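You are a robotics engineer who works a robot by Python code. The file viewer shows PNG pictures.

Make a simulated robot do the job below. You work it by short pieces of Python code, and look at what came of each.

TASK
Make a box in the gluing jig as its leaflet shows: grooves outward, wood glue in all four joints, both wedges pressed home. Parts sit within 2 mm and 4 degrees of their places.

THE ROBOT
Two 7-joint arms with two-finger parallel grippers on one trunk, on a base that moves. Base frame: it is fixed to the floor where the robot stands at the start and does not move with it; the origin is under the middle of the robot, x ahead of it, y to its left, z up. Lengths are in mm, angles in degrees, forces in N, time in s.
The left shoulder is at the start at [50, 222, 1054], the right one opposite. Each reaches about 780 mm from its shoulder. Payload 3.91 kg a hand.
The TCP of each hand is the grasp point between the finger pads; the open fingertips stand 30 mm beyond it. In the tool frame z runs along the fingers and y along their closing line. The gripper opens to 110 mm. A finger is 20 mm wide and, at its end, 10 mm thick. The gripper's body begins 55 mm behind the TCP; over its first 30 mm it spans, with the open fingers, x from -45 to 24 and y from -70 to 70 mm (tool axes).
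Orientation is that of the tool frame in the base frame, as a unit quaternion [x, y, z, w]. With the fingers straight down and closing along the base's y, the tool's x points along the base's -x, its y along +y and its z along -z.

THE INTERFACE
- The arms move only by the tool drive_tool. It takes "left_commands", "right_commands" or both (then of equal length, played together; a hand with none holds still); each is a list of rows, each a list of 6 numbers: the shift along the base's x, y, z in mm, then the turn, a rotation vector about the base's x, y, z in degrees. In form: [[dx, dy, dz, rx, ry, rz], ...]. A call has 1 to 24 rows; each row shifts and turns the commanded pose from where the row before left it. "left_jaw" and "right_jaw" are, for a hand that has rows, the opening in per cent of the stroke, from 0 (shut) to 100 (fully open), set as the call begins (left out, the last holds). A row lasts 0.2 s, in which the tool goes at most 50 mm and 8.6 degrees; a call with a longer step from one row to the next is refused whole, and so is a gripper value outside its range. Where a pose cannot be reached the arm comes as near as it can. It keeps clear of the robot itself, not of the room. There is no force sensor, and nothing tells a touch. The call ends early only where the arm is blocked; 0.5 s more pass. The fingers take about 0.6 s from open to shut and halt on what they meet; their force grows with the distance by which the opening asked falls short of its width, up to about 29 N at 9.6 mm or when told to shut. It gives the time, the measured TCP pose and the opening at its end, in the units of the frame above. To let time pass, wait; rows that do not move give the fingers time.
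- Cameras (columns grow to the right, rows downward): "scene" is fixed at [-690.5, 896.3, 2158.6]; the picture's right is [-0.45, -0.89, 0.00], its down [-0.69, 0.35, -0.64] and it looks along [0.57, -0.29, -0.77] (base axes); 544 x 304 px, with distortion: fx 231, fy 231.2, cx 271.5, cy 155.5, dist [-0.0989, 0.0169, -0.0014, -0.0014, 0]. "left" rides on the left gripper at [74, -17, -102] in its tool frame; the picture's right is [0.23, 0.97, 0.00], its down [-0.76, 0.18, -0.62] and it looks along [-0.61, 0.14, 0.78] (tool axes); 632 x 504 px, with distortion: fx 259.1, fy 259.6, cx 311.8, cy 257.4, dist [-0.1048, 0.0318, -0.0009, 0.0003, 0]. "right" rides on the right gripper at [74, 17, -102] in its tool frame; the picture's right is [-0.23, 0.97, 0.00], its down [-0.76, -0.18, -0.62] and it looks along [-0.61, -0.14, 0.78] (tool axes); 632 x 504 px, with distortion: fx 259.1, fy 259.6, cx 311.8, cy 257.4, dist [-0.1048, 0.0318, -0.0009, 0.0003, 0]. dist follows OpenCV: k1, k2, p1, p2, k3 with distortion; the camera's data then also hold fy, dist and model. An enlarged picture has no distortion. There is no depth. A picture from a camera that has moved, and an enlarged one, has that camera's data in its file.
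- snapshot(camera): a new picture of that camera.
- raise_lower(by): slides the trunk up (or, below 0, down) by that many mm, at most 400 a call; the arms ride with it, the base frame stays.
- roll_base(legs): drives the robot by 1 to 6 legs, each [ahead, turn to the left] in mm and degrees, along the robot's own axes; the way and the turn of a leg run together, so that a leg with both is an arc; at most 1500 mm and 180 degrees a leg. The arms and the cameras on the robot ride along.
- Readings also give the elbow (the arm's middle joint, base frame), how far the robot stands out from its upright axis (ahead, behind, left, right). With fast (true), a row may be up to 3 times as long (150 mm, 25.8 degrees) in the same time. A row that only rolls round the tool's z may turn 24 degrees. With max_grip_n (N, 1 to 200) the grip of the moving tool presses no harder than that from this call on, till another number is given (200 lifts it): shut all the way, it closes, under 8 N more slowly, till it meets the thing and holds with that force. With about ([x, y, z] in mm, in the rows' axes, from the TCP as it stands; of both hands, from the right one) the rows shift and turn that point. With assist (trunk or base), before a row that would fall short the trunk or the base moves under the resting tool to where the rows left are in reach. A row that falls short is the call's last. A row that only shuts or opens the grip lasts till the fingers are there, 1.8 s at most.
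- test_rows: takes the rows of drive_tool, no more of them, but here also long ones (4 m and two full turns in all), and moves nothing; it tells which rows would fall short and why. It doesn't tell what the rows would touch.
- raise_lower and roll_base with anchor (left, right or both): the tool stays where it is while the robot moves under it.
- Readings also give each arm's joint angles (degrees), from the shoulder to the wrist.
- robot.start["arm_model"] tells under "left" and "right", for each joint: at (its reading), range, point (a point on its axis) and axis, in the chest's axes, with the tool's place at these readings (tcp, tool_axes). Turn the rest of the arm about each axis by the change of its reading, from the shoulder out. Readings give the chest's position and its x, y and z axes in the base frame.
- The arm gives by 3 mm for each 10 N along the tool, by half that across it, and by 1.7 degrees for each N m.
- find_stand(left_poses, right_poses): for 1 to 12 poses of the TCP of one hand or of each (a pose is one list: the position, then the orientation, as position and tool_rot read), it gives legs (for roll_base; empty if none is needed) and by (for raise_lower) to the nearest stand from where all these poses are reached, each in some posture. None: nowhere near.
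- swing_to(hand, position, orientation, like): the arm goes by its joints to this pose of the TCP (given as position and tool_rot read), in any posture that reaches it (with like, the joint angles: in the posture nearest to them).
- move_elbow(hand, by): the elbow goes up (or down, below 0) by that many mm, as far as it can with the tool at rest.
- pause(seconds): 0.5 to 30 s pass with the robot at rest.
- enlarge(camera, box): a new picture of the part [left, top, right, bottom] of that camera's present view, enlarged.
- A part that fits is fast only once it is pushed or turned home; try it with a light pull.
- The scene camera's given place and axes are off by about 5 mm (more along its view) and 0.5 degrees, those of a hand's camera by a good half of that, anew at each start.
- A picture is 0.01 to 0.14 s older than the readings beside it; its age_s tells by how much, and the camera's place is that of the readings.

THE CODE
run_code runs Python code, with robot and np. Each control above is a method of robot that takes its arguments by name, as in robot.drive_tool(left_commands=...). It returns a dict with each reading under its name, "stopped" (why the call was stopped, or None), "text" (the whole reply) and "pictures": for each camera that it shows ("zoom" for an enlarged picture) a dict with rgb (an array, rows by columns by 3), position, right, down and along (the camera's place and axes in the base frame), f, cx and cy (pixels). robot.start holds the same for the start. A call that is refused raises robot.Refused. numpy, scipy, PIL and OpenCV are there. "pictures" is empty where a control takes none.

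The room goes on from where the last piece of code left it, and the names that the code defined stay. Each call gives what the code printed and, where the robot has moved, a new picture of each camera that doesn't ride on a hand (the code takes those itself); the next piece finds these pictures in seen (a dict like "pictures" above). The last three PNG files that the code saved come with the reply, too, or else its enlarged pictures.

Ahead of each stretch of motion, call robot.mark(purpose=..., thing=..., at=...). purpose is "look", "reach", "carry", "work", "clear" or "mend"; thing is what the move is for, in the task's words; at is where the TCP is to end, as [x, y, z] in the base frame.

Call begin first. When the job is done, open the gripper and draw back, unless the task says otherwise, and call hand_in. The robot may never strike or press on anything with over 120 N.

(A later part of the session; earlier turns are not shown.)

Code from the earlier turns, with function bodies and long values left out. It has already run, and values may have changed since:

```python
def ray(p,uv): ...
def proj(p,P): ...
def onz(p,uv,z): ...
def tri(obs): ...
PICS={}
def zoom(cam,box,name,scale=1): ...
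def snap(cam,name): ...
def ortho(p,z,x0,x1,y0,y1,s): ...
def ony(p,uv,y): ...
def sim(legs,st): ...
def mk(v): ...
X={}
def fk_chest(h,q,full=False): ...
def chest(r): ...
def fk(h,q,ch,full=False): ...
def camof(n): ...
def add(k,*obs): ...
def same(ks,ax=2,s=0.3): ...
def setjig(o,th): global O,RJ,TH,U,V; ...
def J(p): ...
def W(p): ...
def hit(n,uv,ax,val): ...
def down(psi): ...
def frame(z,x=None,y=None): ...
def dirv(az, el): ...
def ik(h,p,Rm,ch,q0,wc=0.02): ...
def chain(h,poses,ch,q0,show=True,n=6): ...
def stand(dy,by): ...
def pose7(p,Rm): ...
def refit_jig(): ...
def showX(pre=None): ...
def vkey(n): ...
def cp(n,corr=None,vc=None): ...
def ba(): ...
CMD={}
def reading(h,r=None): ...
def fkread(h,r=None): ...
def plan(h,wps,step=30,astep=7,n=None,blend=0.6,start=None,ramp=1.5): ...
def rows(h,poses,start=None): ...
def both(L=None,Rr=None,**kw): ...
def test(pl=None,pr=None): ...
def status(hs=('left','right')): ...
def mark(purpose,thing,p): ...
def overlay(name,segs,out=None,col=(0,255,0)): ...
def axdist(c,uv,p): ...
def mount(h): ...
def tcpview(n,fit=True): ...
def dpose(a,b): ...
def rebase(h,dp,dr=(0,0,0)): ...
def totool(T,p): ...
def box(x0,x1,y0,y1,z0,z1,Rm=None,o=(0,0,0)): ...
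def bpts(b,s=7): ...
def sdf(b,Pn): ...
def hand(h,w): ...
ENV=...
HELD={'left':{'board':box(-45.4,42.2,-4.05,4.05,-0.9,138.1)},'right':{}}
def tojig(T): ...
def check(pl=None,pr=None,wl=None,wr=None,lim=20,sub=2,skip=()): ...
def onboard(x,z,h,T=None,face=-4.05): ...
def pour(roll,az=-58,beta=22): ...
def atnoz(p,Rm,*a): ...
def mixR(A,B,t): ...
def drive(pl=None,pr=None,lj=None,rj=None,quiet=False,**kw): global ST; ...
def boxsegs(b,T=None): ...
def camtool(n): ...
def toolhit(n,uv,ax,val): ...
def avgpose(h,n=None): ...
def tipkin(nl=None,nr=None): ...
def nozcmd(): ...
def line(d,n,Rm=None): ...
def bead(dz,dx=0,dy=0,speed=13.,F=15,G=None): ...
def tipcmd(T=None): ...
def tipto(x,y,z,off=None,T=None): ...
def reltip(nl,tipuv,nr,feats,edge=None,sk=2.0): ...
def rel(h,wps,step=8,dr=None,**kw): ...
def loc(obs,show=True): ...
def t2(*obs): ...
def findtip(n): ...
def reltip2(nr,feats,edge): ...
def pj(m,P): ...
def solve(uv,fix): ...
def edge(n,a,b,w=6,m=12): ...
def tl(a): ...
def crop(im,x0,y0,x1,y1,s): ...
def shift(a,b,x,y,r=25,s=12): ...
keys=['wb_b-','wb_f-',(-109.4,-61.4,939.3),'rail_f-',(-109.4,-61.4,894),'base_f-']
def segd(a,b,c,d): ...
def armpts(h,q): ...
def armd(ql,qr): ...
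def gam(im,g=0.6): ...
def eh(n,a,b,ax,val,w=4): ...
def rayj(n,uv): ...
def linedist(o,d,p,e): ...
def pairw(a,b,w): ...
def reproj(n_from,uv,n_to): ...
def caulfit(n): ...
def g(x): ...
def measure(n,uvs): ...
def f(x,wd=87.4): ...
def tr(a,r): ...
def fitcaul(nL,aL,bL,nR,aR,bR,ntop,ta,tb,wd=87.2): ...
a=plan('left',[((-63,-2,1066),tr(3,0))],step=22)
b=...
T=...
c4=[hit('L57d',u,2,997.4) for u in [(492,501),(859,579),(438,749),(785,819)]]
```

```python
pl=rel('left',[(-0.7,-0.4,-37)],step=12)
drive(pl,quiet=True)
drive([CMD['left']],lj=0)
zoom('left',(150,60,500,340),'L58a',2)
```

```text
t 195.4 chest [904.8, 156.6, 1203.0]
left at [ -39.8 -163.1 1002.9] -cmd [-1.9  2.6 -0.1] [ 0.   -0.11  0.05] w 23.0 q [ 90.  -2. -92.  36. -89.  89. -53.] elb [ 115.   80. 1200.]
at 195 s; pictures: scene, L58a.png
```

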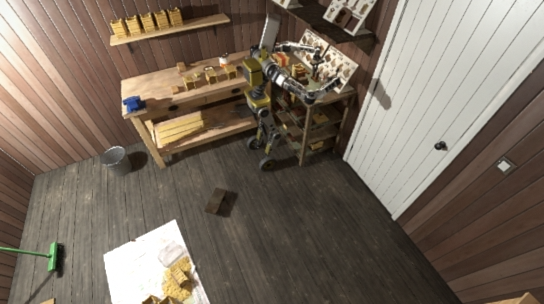

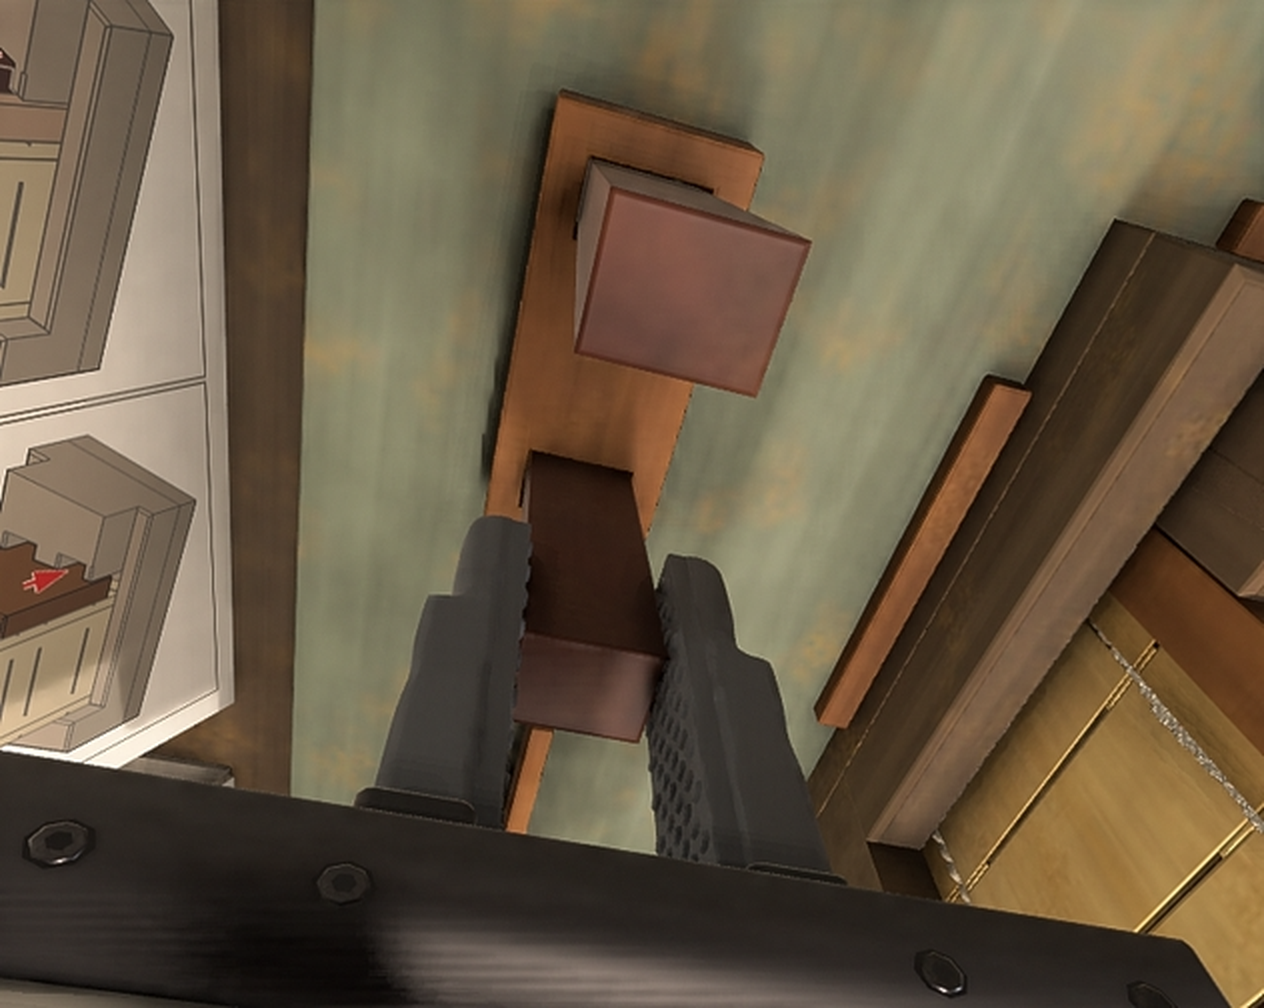

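```python
ENV.pop('w2',None)
HELD['left']={'wedge':box(-12.5,6,-12,12,5,108.5)}
p0=tojig(CMD['left'])[0]
pl=plan('left',[(p0+[0,0.5,32],down(180),14),((-52,-132,1078),down(180),28),((-80,-75,1098),down(180),30),((-80,0,1097),down(180),28),((-76.0,23.0,1087),down(180),14)],blend=0.5)
check(pl,None,lim=15,skip=('whold','mat','shelf'));test(pl)
mark('carry','wedge',(-74,23.8,1040))
drive(pl)
zoom('left',(150,60,500,340),'L59a',2);zoom('left',(260,130,360,230),'L59b',2);zoom('right',(20,40,250,224),'R59d',2)
```

```text
clearance [((1.0, 13.0), ('L:wedge', 'caul')), ((8.5, 13.0), ('L:wedge', 'wblock'))]
13 rows: every row is in reach
t 198.3 chest [904.9, 157.0, 1200.0]
left at [ -76.4   24.3 1085.9] -cmd [-0.4  1.3 -1.1] [ 0.   -0.11  0.05] w 23.0 q [100.  15. -87.  96. -80.  94.  -9.] elb [ 207.   86. 1250.]
at 198 s; pictures: scene, L59a.png, L59b.png, R59d.png
```

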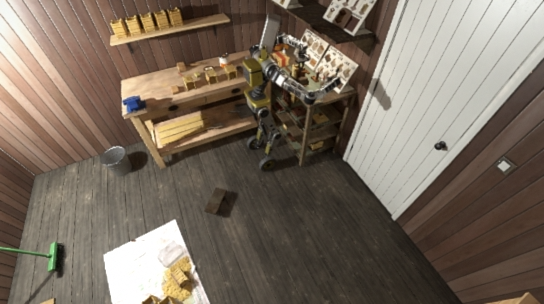

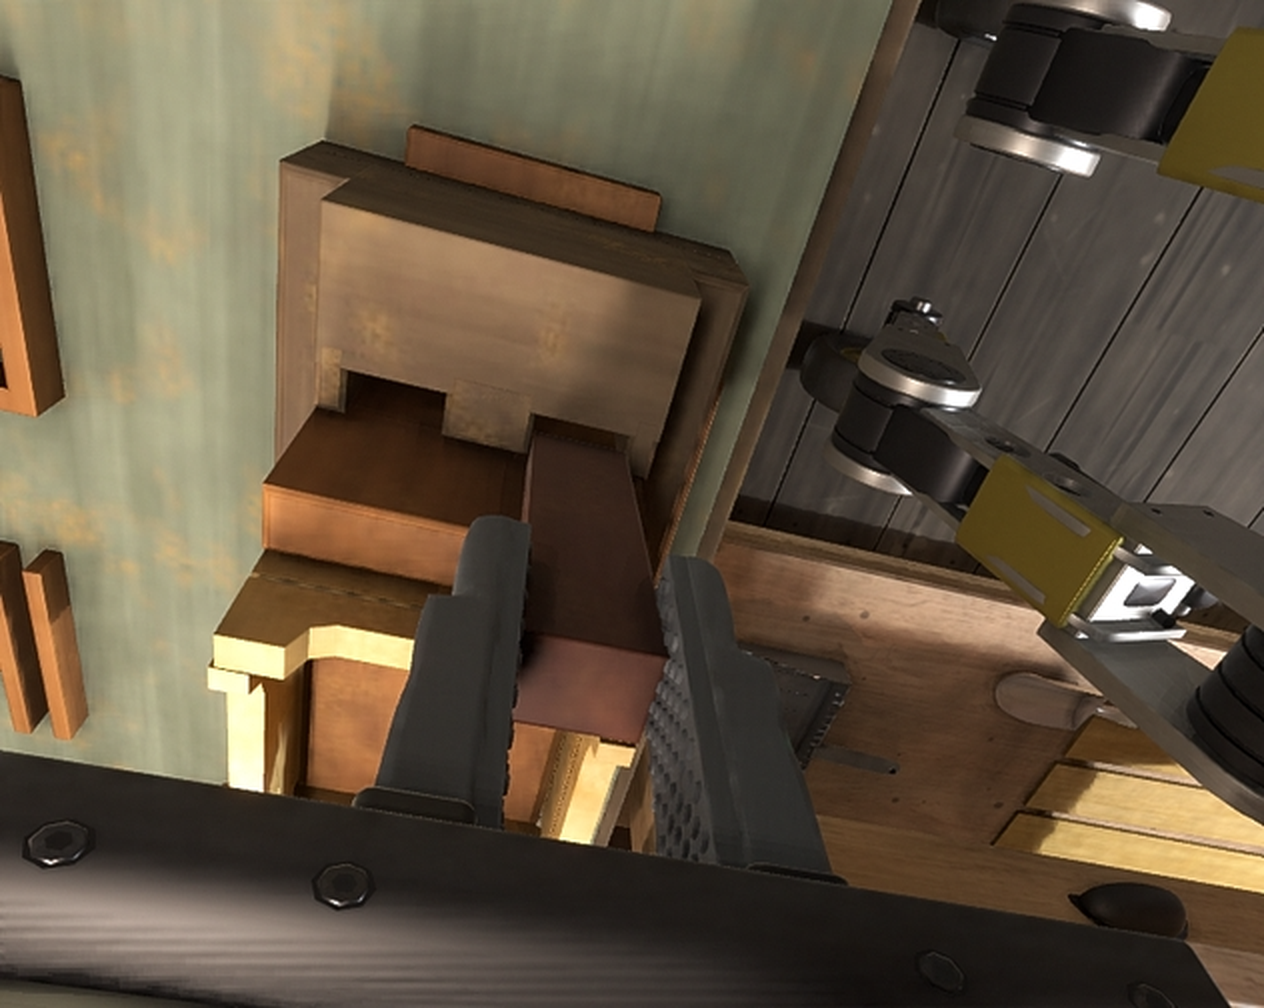

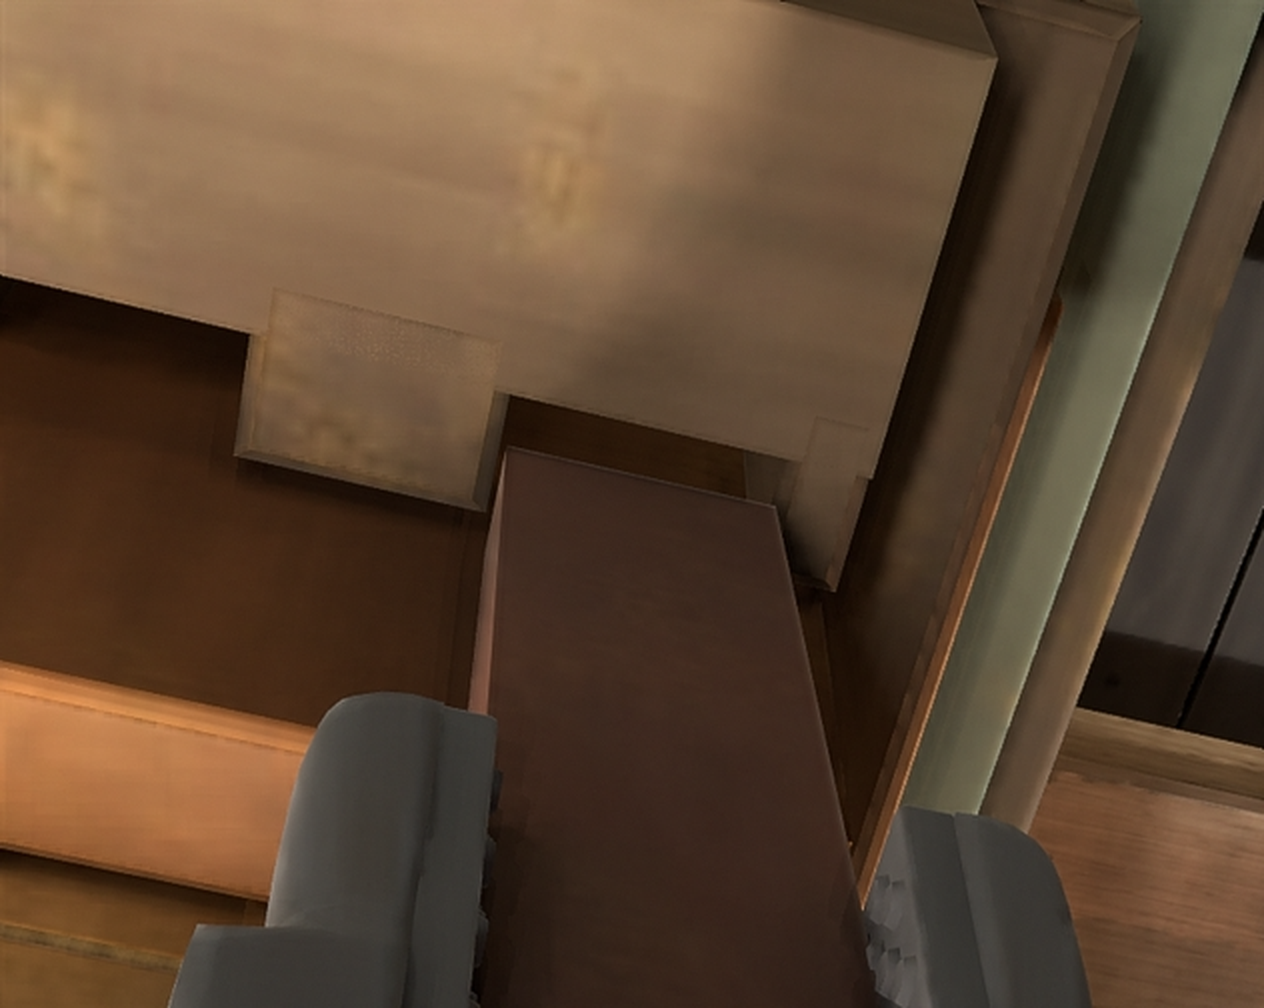

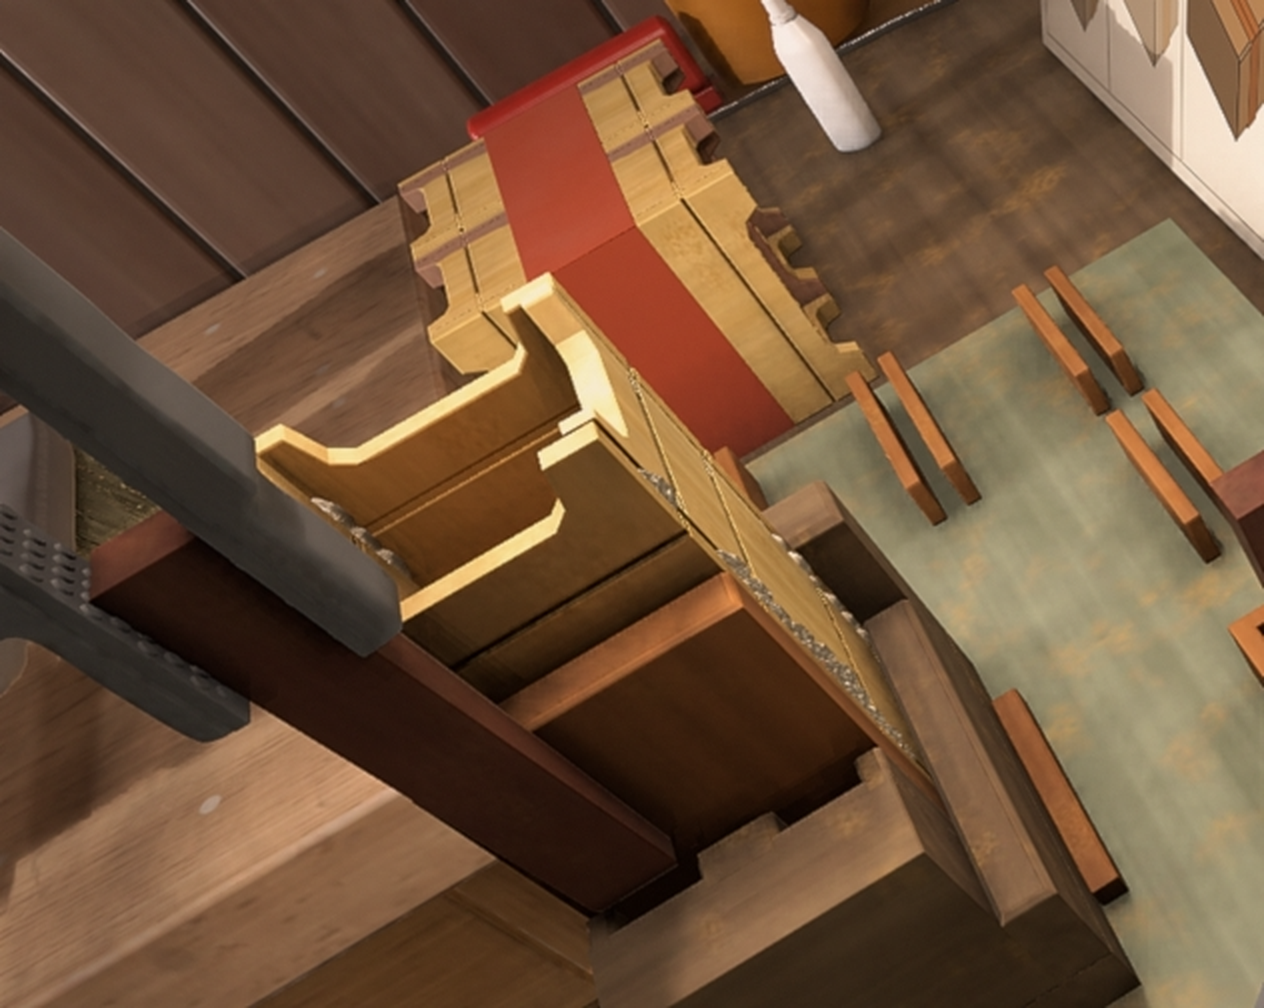

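```python
T=measure('L59a',[(322,200),(700,294),(280,161),(748,288),(323,141),(731,252)])
print('tilt',np.degrees(T[1][0,2]),np.degrees(T[1][1,2]),np.degrees(T[1][0,1]))
o=pairw(('L59b',(508,447)),('L59b',(775,506)),23.8);print('tip',o,[(T[1].T@(np.array(x)-T[0])).round(1) for x in o])
for z in (108,109): print([toolhit('L59b',u,2,z).round(1) for u in [(508,447),(775,506)]],[(T[0]+T[1]@toolhit('L59b',u,2,z)).round(1) for u in [(508,447),(775,506)]])
print('pocket',[hit('L59b',u,2,970.4) for u in [(497,391),(508,394),(800,461)]],[hit('L59b',u,2,969) for u in [(487,511),(835,591)]])
print('top',[toolhit('L59a',u,2,5.2).round(1) for u in [(524,631),(666,657),(512,720),(641,742)]])
# back side edge of the flat face
e=edge('L59b',(487,530),(470,700),w=4);print([toolhit('L59b',x,1,-11.9).round(1) for x in e[:2]])
e=edge('L59b',(507,460),(491,700),w=4);print([toolhit('L59b',x,1,-11.9).round(1) for x in e[:2]])
```

```text
loc max res mm 1.09 tcp [ -74.8   25.3 1086.2] -cmd [ 1.2  2.3 -0.8] [-0.13 -0.17  0.09]
tilt 0.1668565721531231 -0.12794422654892607 -0.08996844035052691
tip [[-71.2, 12.33, 976.55], [-71.45, 36.13, 976.55]] [array([ -3.3, -12.7, 109.7]), array([ -3.1,  11.1, 109.7])]
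[array([ -2.6, -12.8, 108. ]), array([ -2.4,  10.8, 108. ])] [array([-71.9,  12.3, 978.3]), array([-72.1,  35.9, 978.2])]
[array([ -3. , -12.7, 109. ]), array([ -2.8,  11. , 109. ])] [array([-71.5,  12.3, 977.3]), array([-71.7,  36. , 977.2])]
pocket [array([-73.5,  10.6, 970.4]), array([-73.5,  11.6, 970.4]), array([-73.6,  38.1, 970.4])] [array([-62.1,  11.8, 969. ]), array([-62. ,  44.7, 969. ])]
top [array([  5.6, -11.3,   5.2]), array([ 6. , 11.2,  5.2]), array([-12. , -10. ,   5.2]), array([-11.8,  12.1,   5.2])]
[array([-29.9, -11.9, 155.3]), array([-24.2, -11.9, 103.3])]
[array([-17. , -11.9, 142.3]), array([ -3.3, -11.9,  61.4])]
at 198 s; pictures: none, as the robot has not moved
```

```python
p0=tojig(CMD['left'])[0]
pl=plan('left',[(p0+[0.6,0.4,-10],down(180),7),(p0+[1.0,0.4,-34],down(180),9),(p0+[1.2,0.4,-46],down(180),5)],blend=0.4)
drive(pl)
zoom('left',(150,60,500,340),'L60a',2);zoom('right',(20,40,250,224),'R60d',2)
```

```text
t 200.1 chest [904.9, 157.1, 1200.0]
left at [ -74.7   24.2 1041.9] -cmd [0.1 0.8 0.9] [ 0.    0.   -0.06] w 23.0 q [ 96.  16. -90.  98. -84.  90.  -8.] elb [ 206.   86. 1229.]
at 200 s; pictures: scene, L60a.png, R60d.png
```

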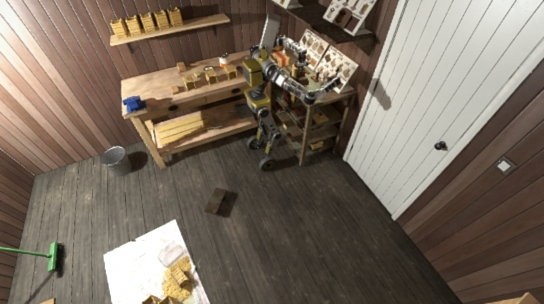

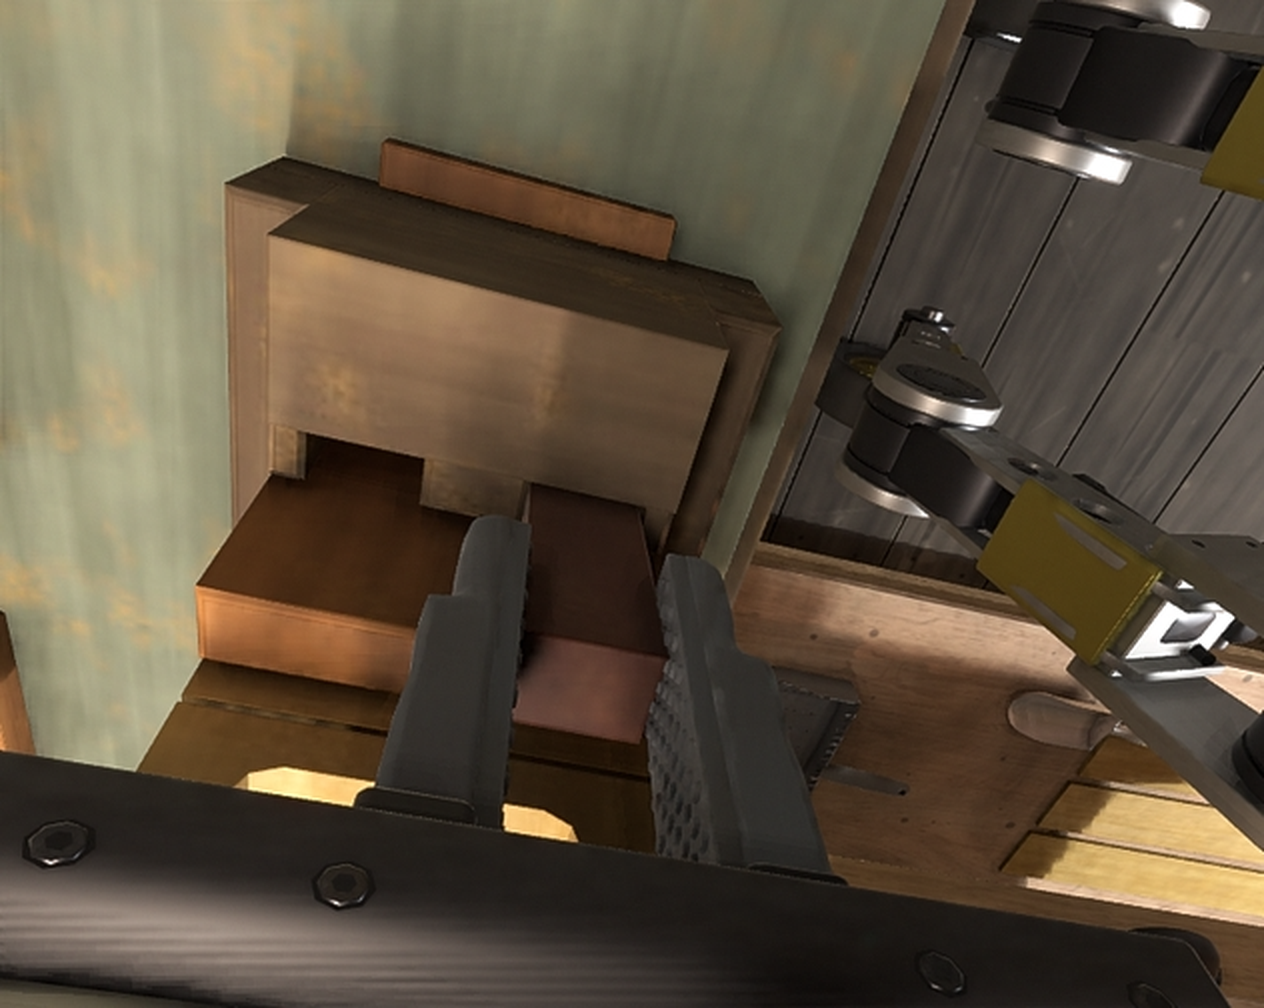

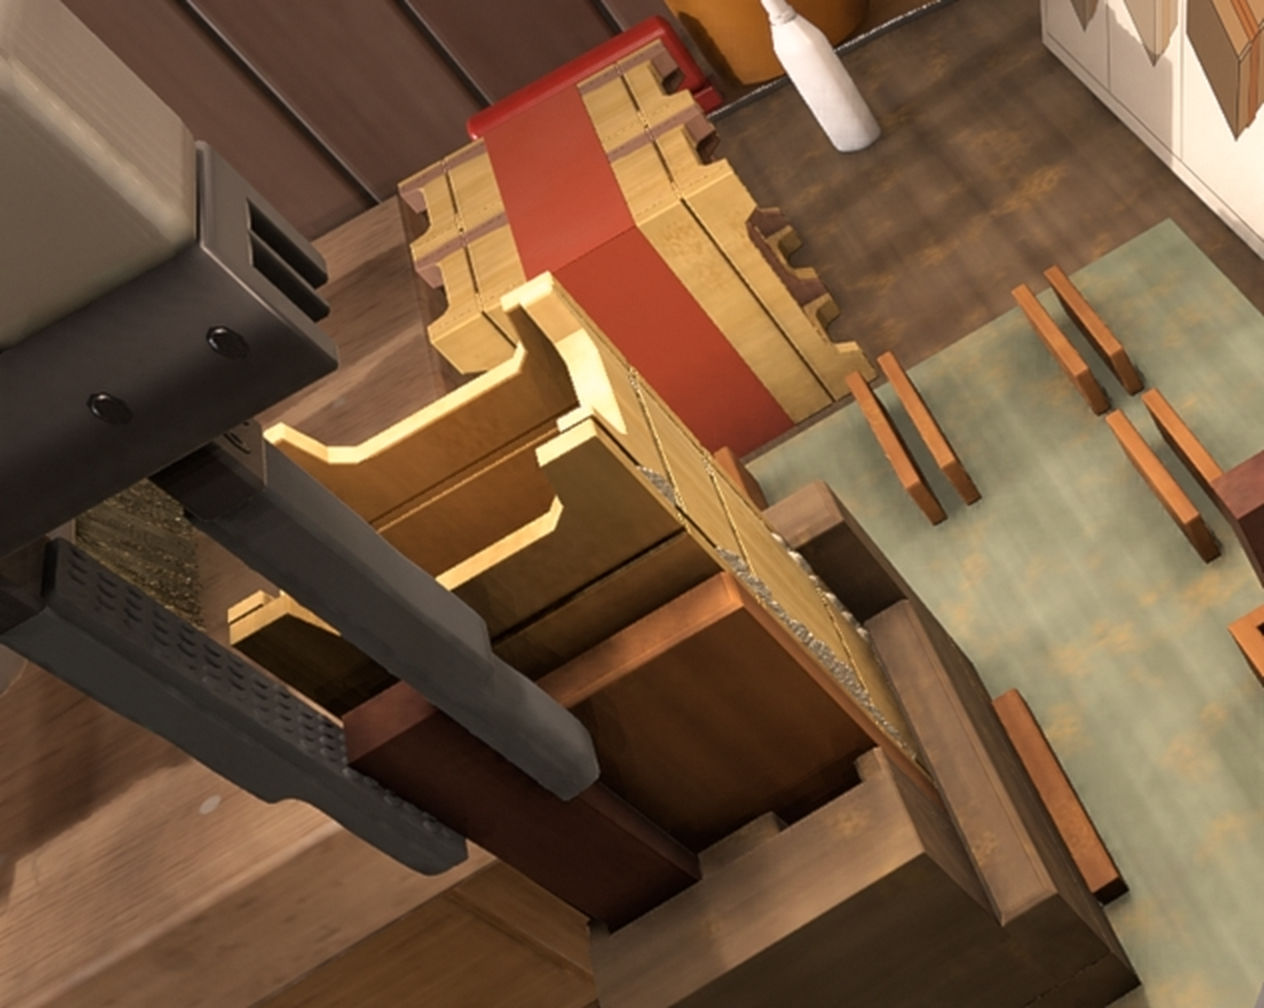

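```python
def wmeas(n,prev):
    # re-localise by tracking the six landmarks from an earlier picture
    uv=[]
    for k in keys:
        x=X[k] if isinstance(k,str) else W(k)
        u0=LM[prev][keys.index(k)];dx,dy,q=shift(PICS[prev]['rgb'],PICS[n]['rgb'],int(round(u0[0])),int(round(u0[1])),r=14,s=30);uv.append((u0[0]+dx,u0[1]+dy))
    LM[n]=uv;return measure(n,uv)
LM={'L60a':[(269,234),(729,349),(225,183),(781,330),(286,156),(752,281)]}
T60=measure('L60a',LM['L60a'])
zoom('right',(105,85,185,205),'R60b',2);zoom('right',(50,120,110,170),'R60c',2)
pl=rel('left',[(0.3,0,-6)],step=3)
drive(pl)
zoom('left',(150,60,500,340),'L61a',2);T=wmeas('L61a','L60a')
zoom('right',(105,85,185,205),'R61b',2);zoom('right',(50,120,110,170),'R61c',2)
```

```text
loc max res mm 0.39 tcp [ -74.    24.2 1043. ] -cmd [0.8 0.8 2. ] [ 0.05 -0.17  0.1 ]
t 201.2 chest [904.9, 157.5, 1200.1]
left at [ -76.    27.  1038.3] -cmd [-1.5  3.6  3.3] [-0.23 -0.   -0.18] w 23.0 q [ 95.  16. -91.  98. -85.  90.  -8.] elb [ 207.   88. 1230.]
loc max res mm 0.34 tcp [ -73.9   24.5 1040. ] -cmd [0.6 1.1 5. ] [-0.22 -0.23  0.11]
at 201 s; pictures: scene, L61a.png, R61b.png, R61c.png
```

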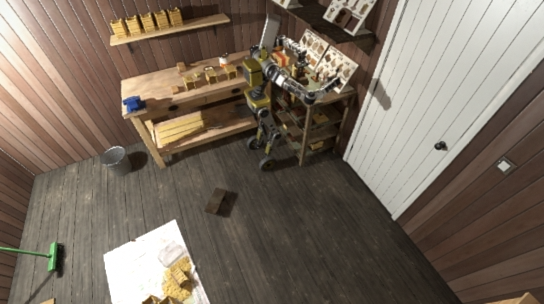

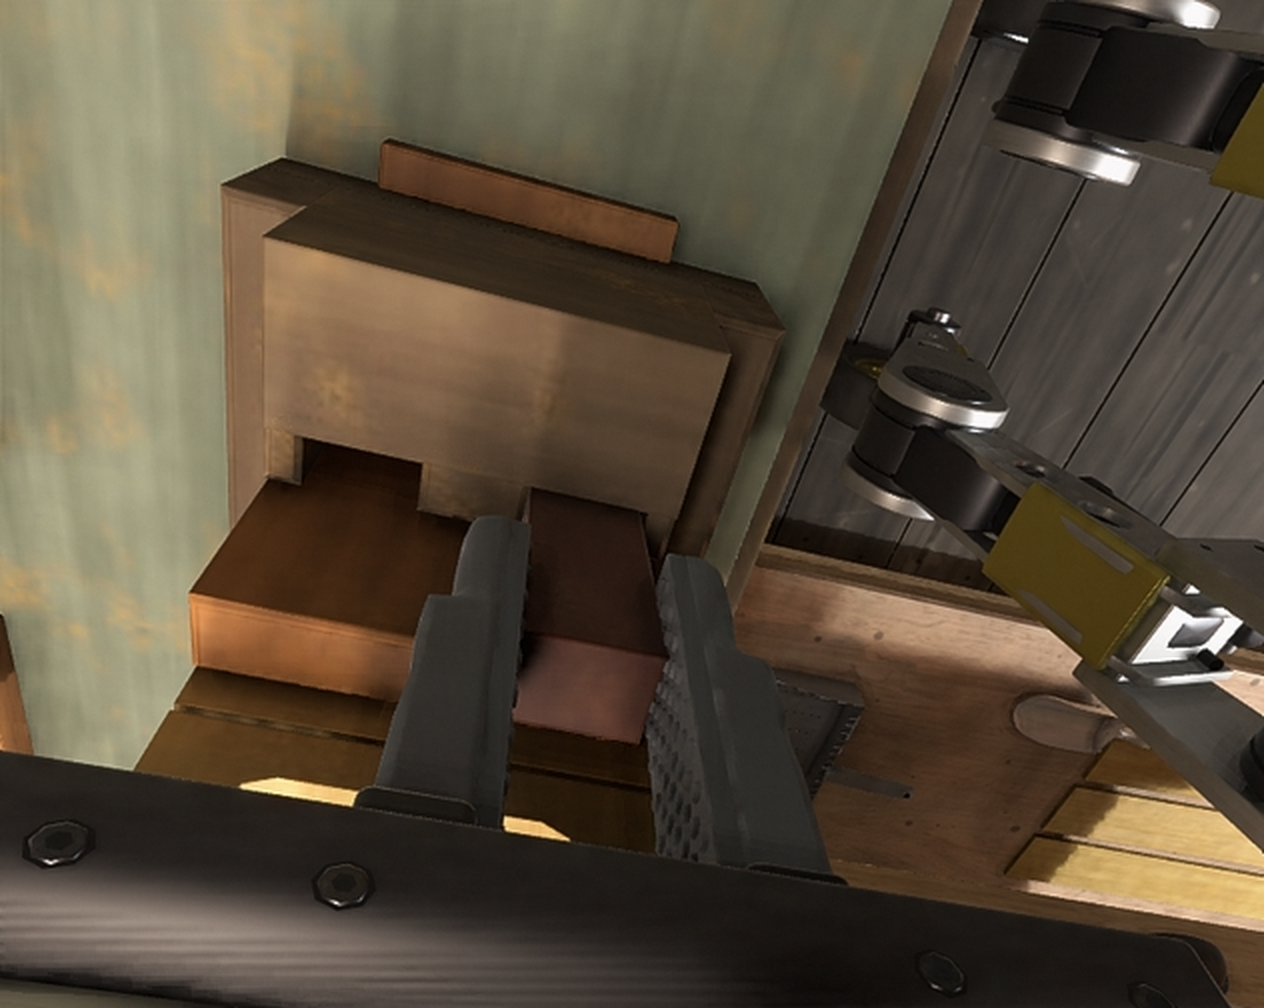

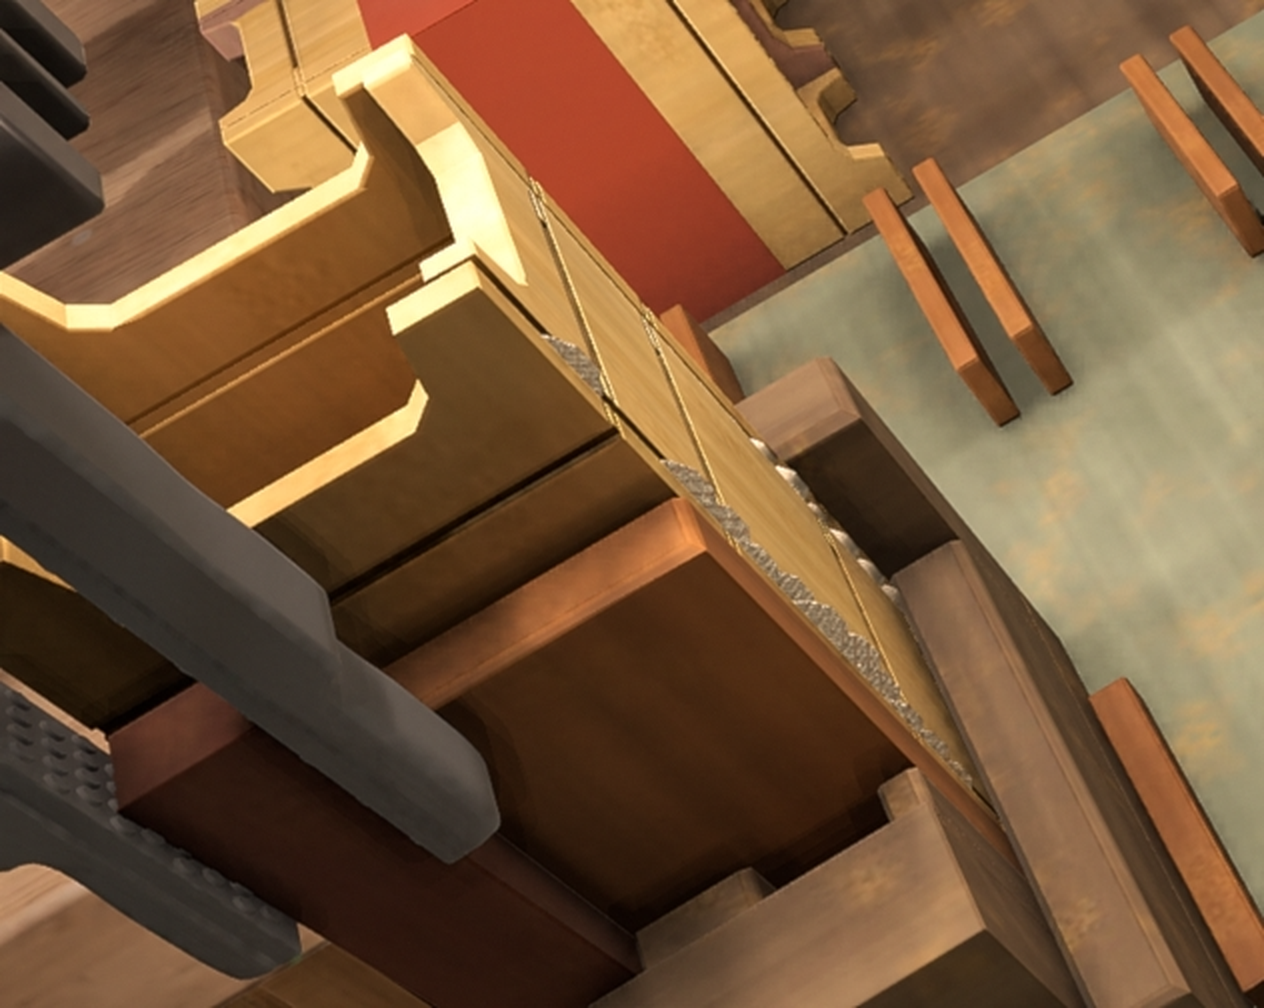

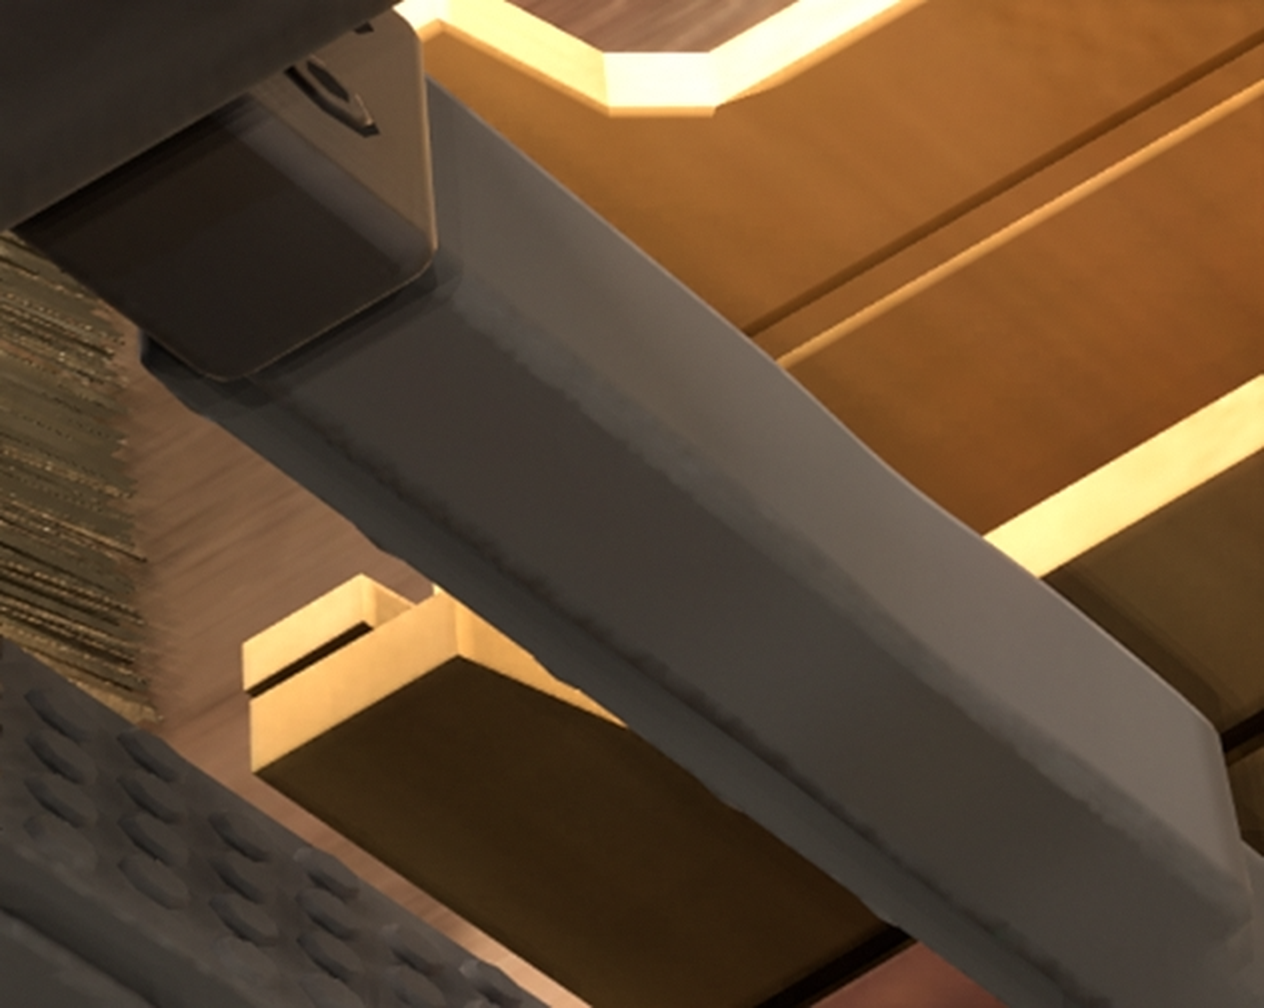

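```python
pl=rel('left',[(0.3,0,-8)],step=3)
drive(pl)
zoom('left',(150,60,500,340),'L62a',2);T=wmeas('L62a','L61a')
zoom('right',(105,85,185,205),'R62b',2);zoom('right',(50,120,110,170),'R62c',2)
for a,b in (('R60b','R61b'),('R61b','R62b')):
    print({k:tuple(map(float,shift(PICS[a]['rgb'],PICS[b]['rgb'],x,y,r=16,s=20)[:2])) for k,(x,y) in dict(block=(985,928),rib=(915,770),fence=(832,358),caul=(690,510),B=(395,320),Nb=(425,268),A=(405,45)).items()})
print('slip',shift(PICS['L60a']['rgb'],PICS['L62a']['rgb'],590,644,r=14,s=10))
```

```text
t 202.5 chest [905.3, 157.1, 1200.2]
left at [ -74.8   24.3 1036.1] -cmd [-0.6  0.9  9.1] [-0.23 -0.   -0.18] w 23.0 q [ 95.  16. -91.  98. -85.  90.  -8.] elb [ 208.   88. 1224.]
loc max res mm 0.33 tcp [ -73.8   24.1 1036.8] -cmd [0.4 0.7 9.8] [-0.22 -0.26  0.12]
{'block': (1.4, -0.9), 'rib': (1.4, -0.8), 'fence': (1.4, -0.4), 'caul': (1.6, -0.6), 'B': (1.6, -1.2), 'Nb': (1.6, -1.4), 'A': (1.4, -1.2)}
{'block': (4.6, 0.2), 'rib': (4.4, 0.4), 'fence': (3.4, -0.2), 'caul': (5.4, 0.8), 'B': (5.6, 0.4), 'Nb': (5.4, 0.2), 'A': (5.4, -0.1)}
slip (np.float64(-0.3), np.float64(0.4), 1.0)
at 203 s; pictures: scene, L62a.png, R62b.png, R62c.png
```

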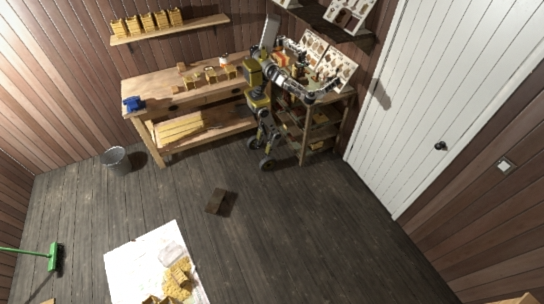

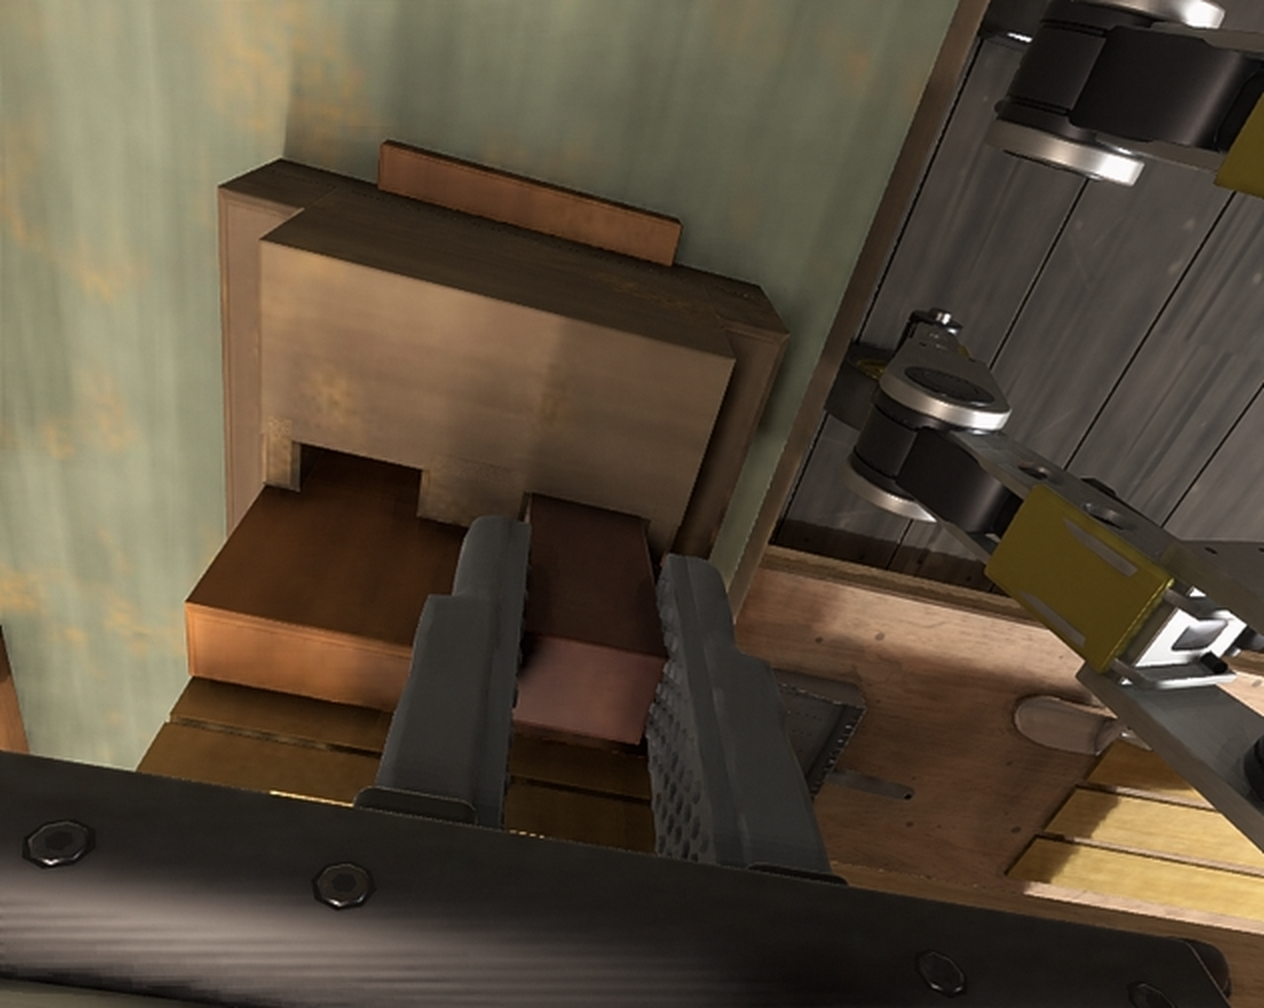

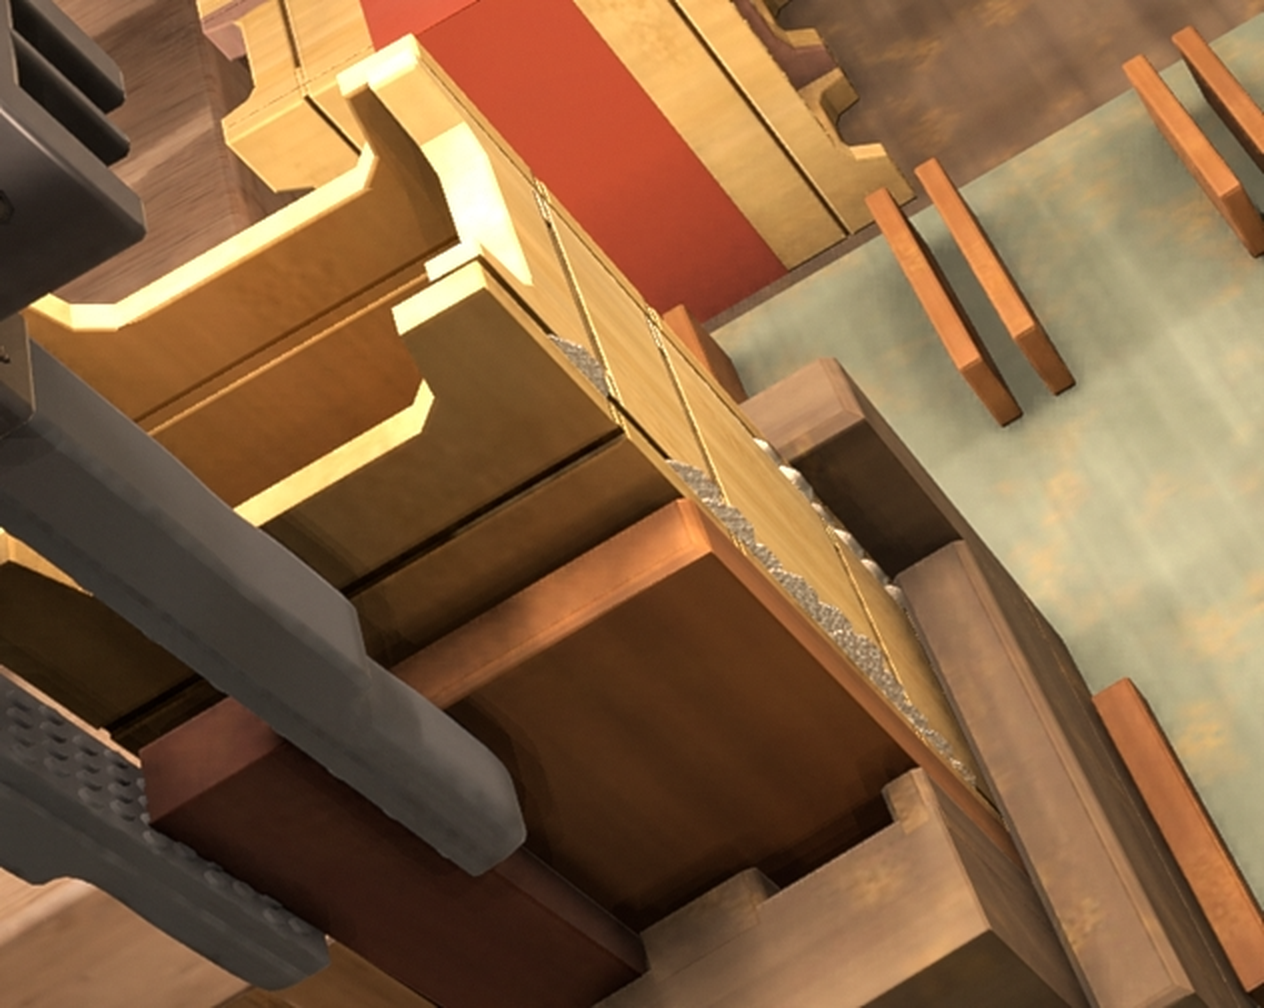

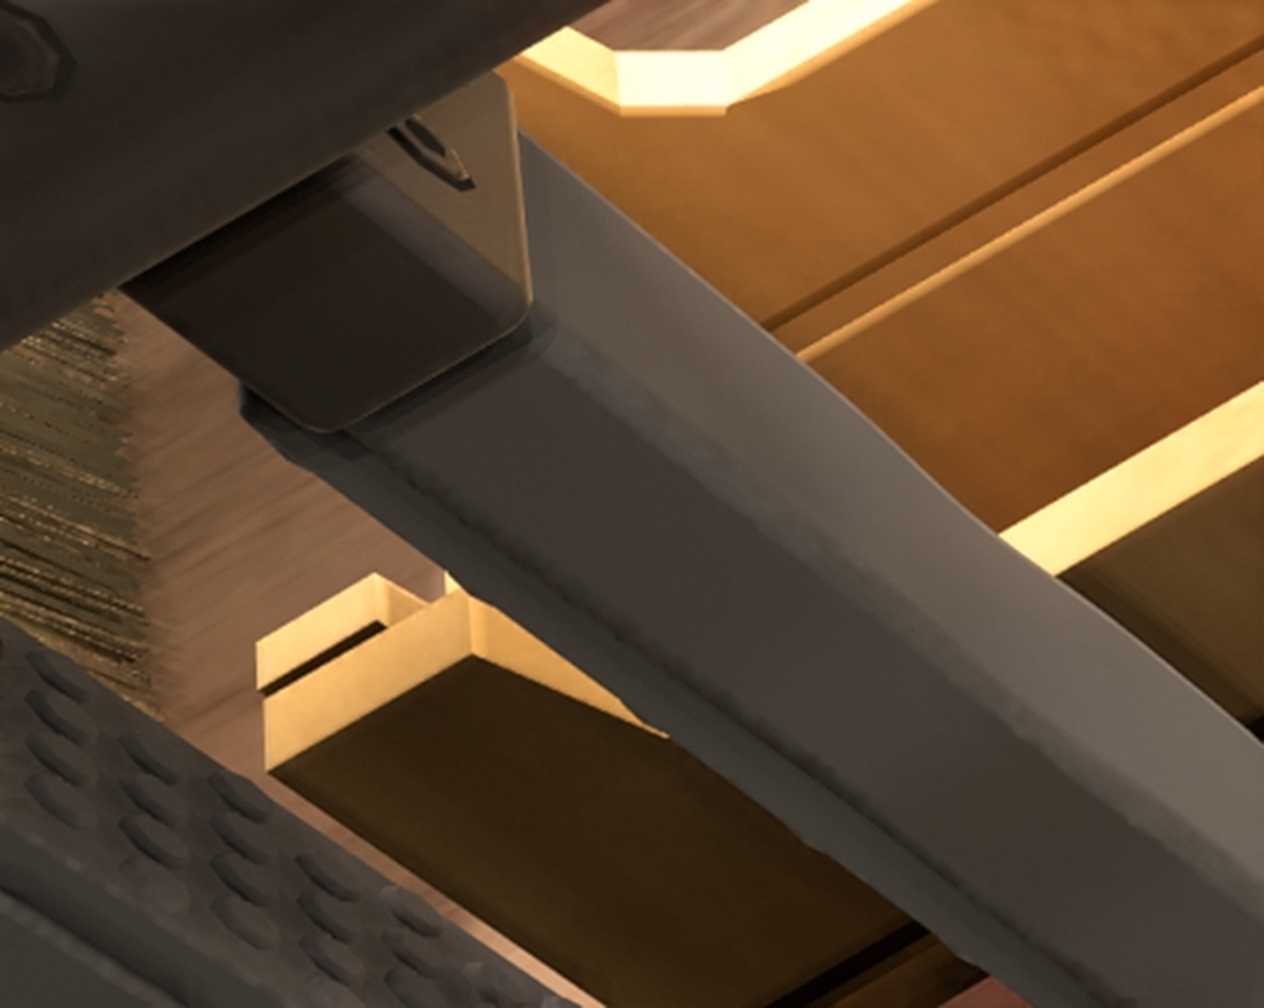

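```python
pl=rel('left',[(0.2,0,-5)],step=3)
drive(pl)
zoom('left',(150,60,500,340),'L63a',2);T=wmeas('L63a','L62a')
print('slip',shift(PICS['L60a']['rgb'],PICS['L63a']['rgb'],590,644,r=14,s=10))
```

```text
t 203.6 chest [905.1, 157.6, 1200.2]
left at [ -74.8   24.7 1033.9] -cmd [-0.8  1.3 11.9] [-0.46 -0.01 -0.06] w 23.0 q [ 95.  16. -91.  98. -86.  90.  -8.] elb [ 206.   85. 1224.]
loc max res mm 0.32 tcp [ -73.8   24.6 1034.6] -cmd [ 0.2  1.2 12.6] [-0.5  -0.2   0.08]
slip (np.float64(3.8), np.float64(1.6), 1.0)
at 204 s; pictures: scene, L63a.png
```

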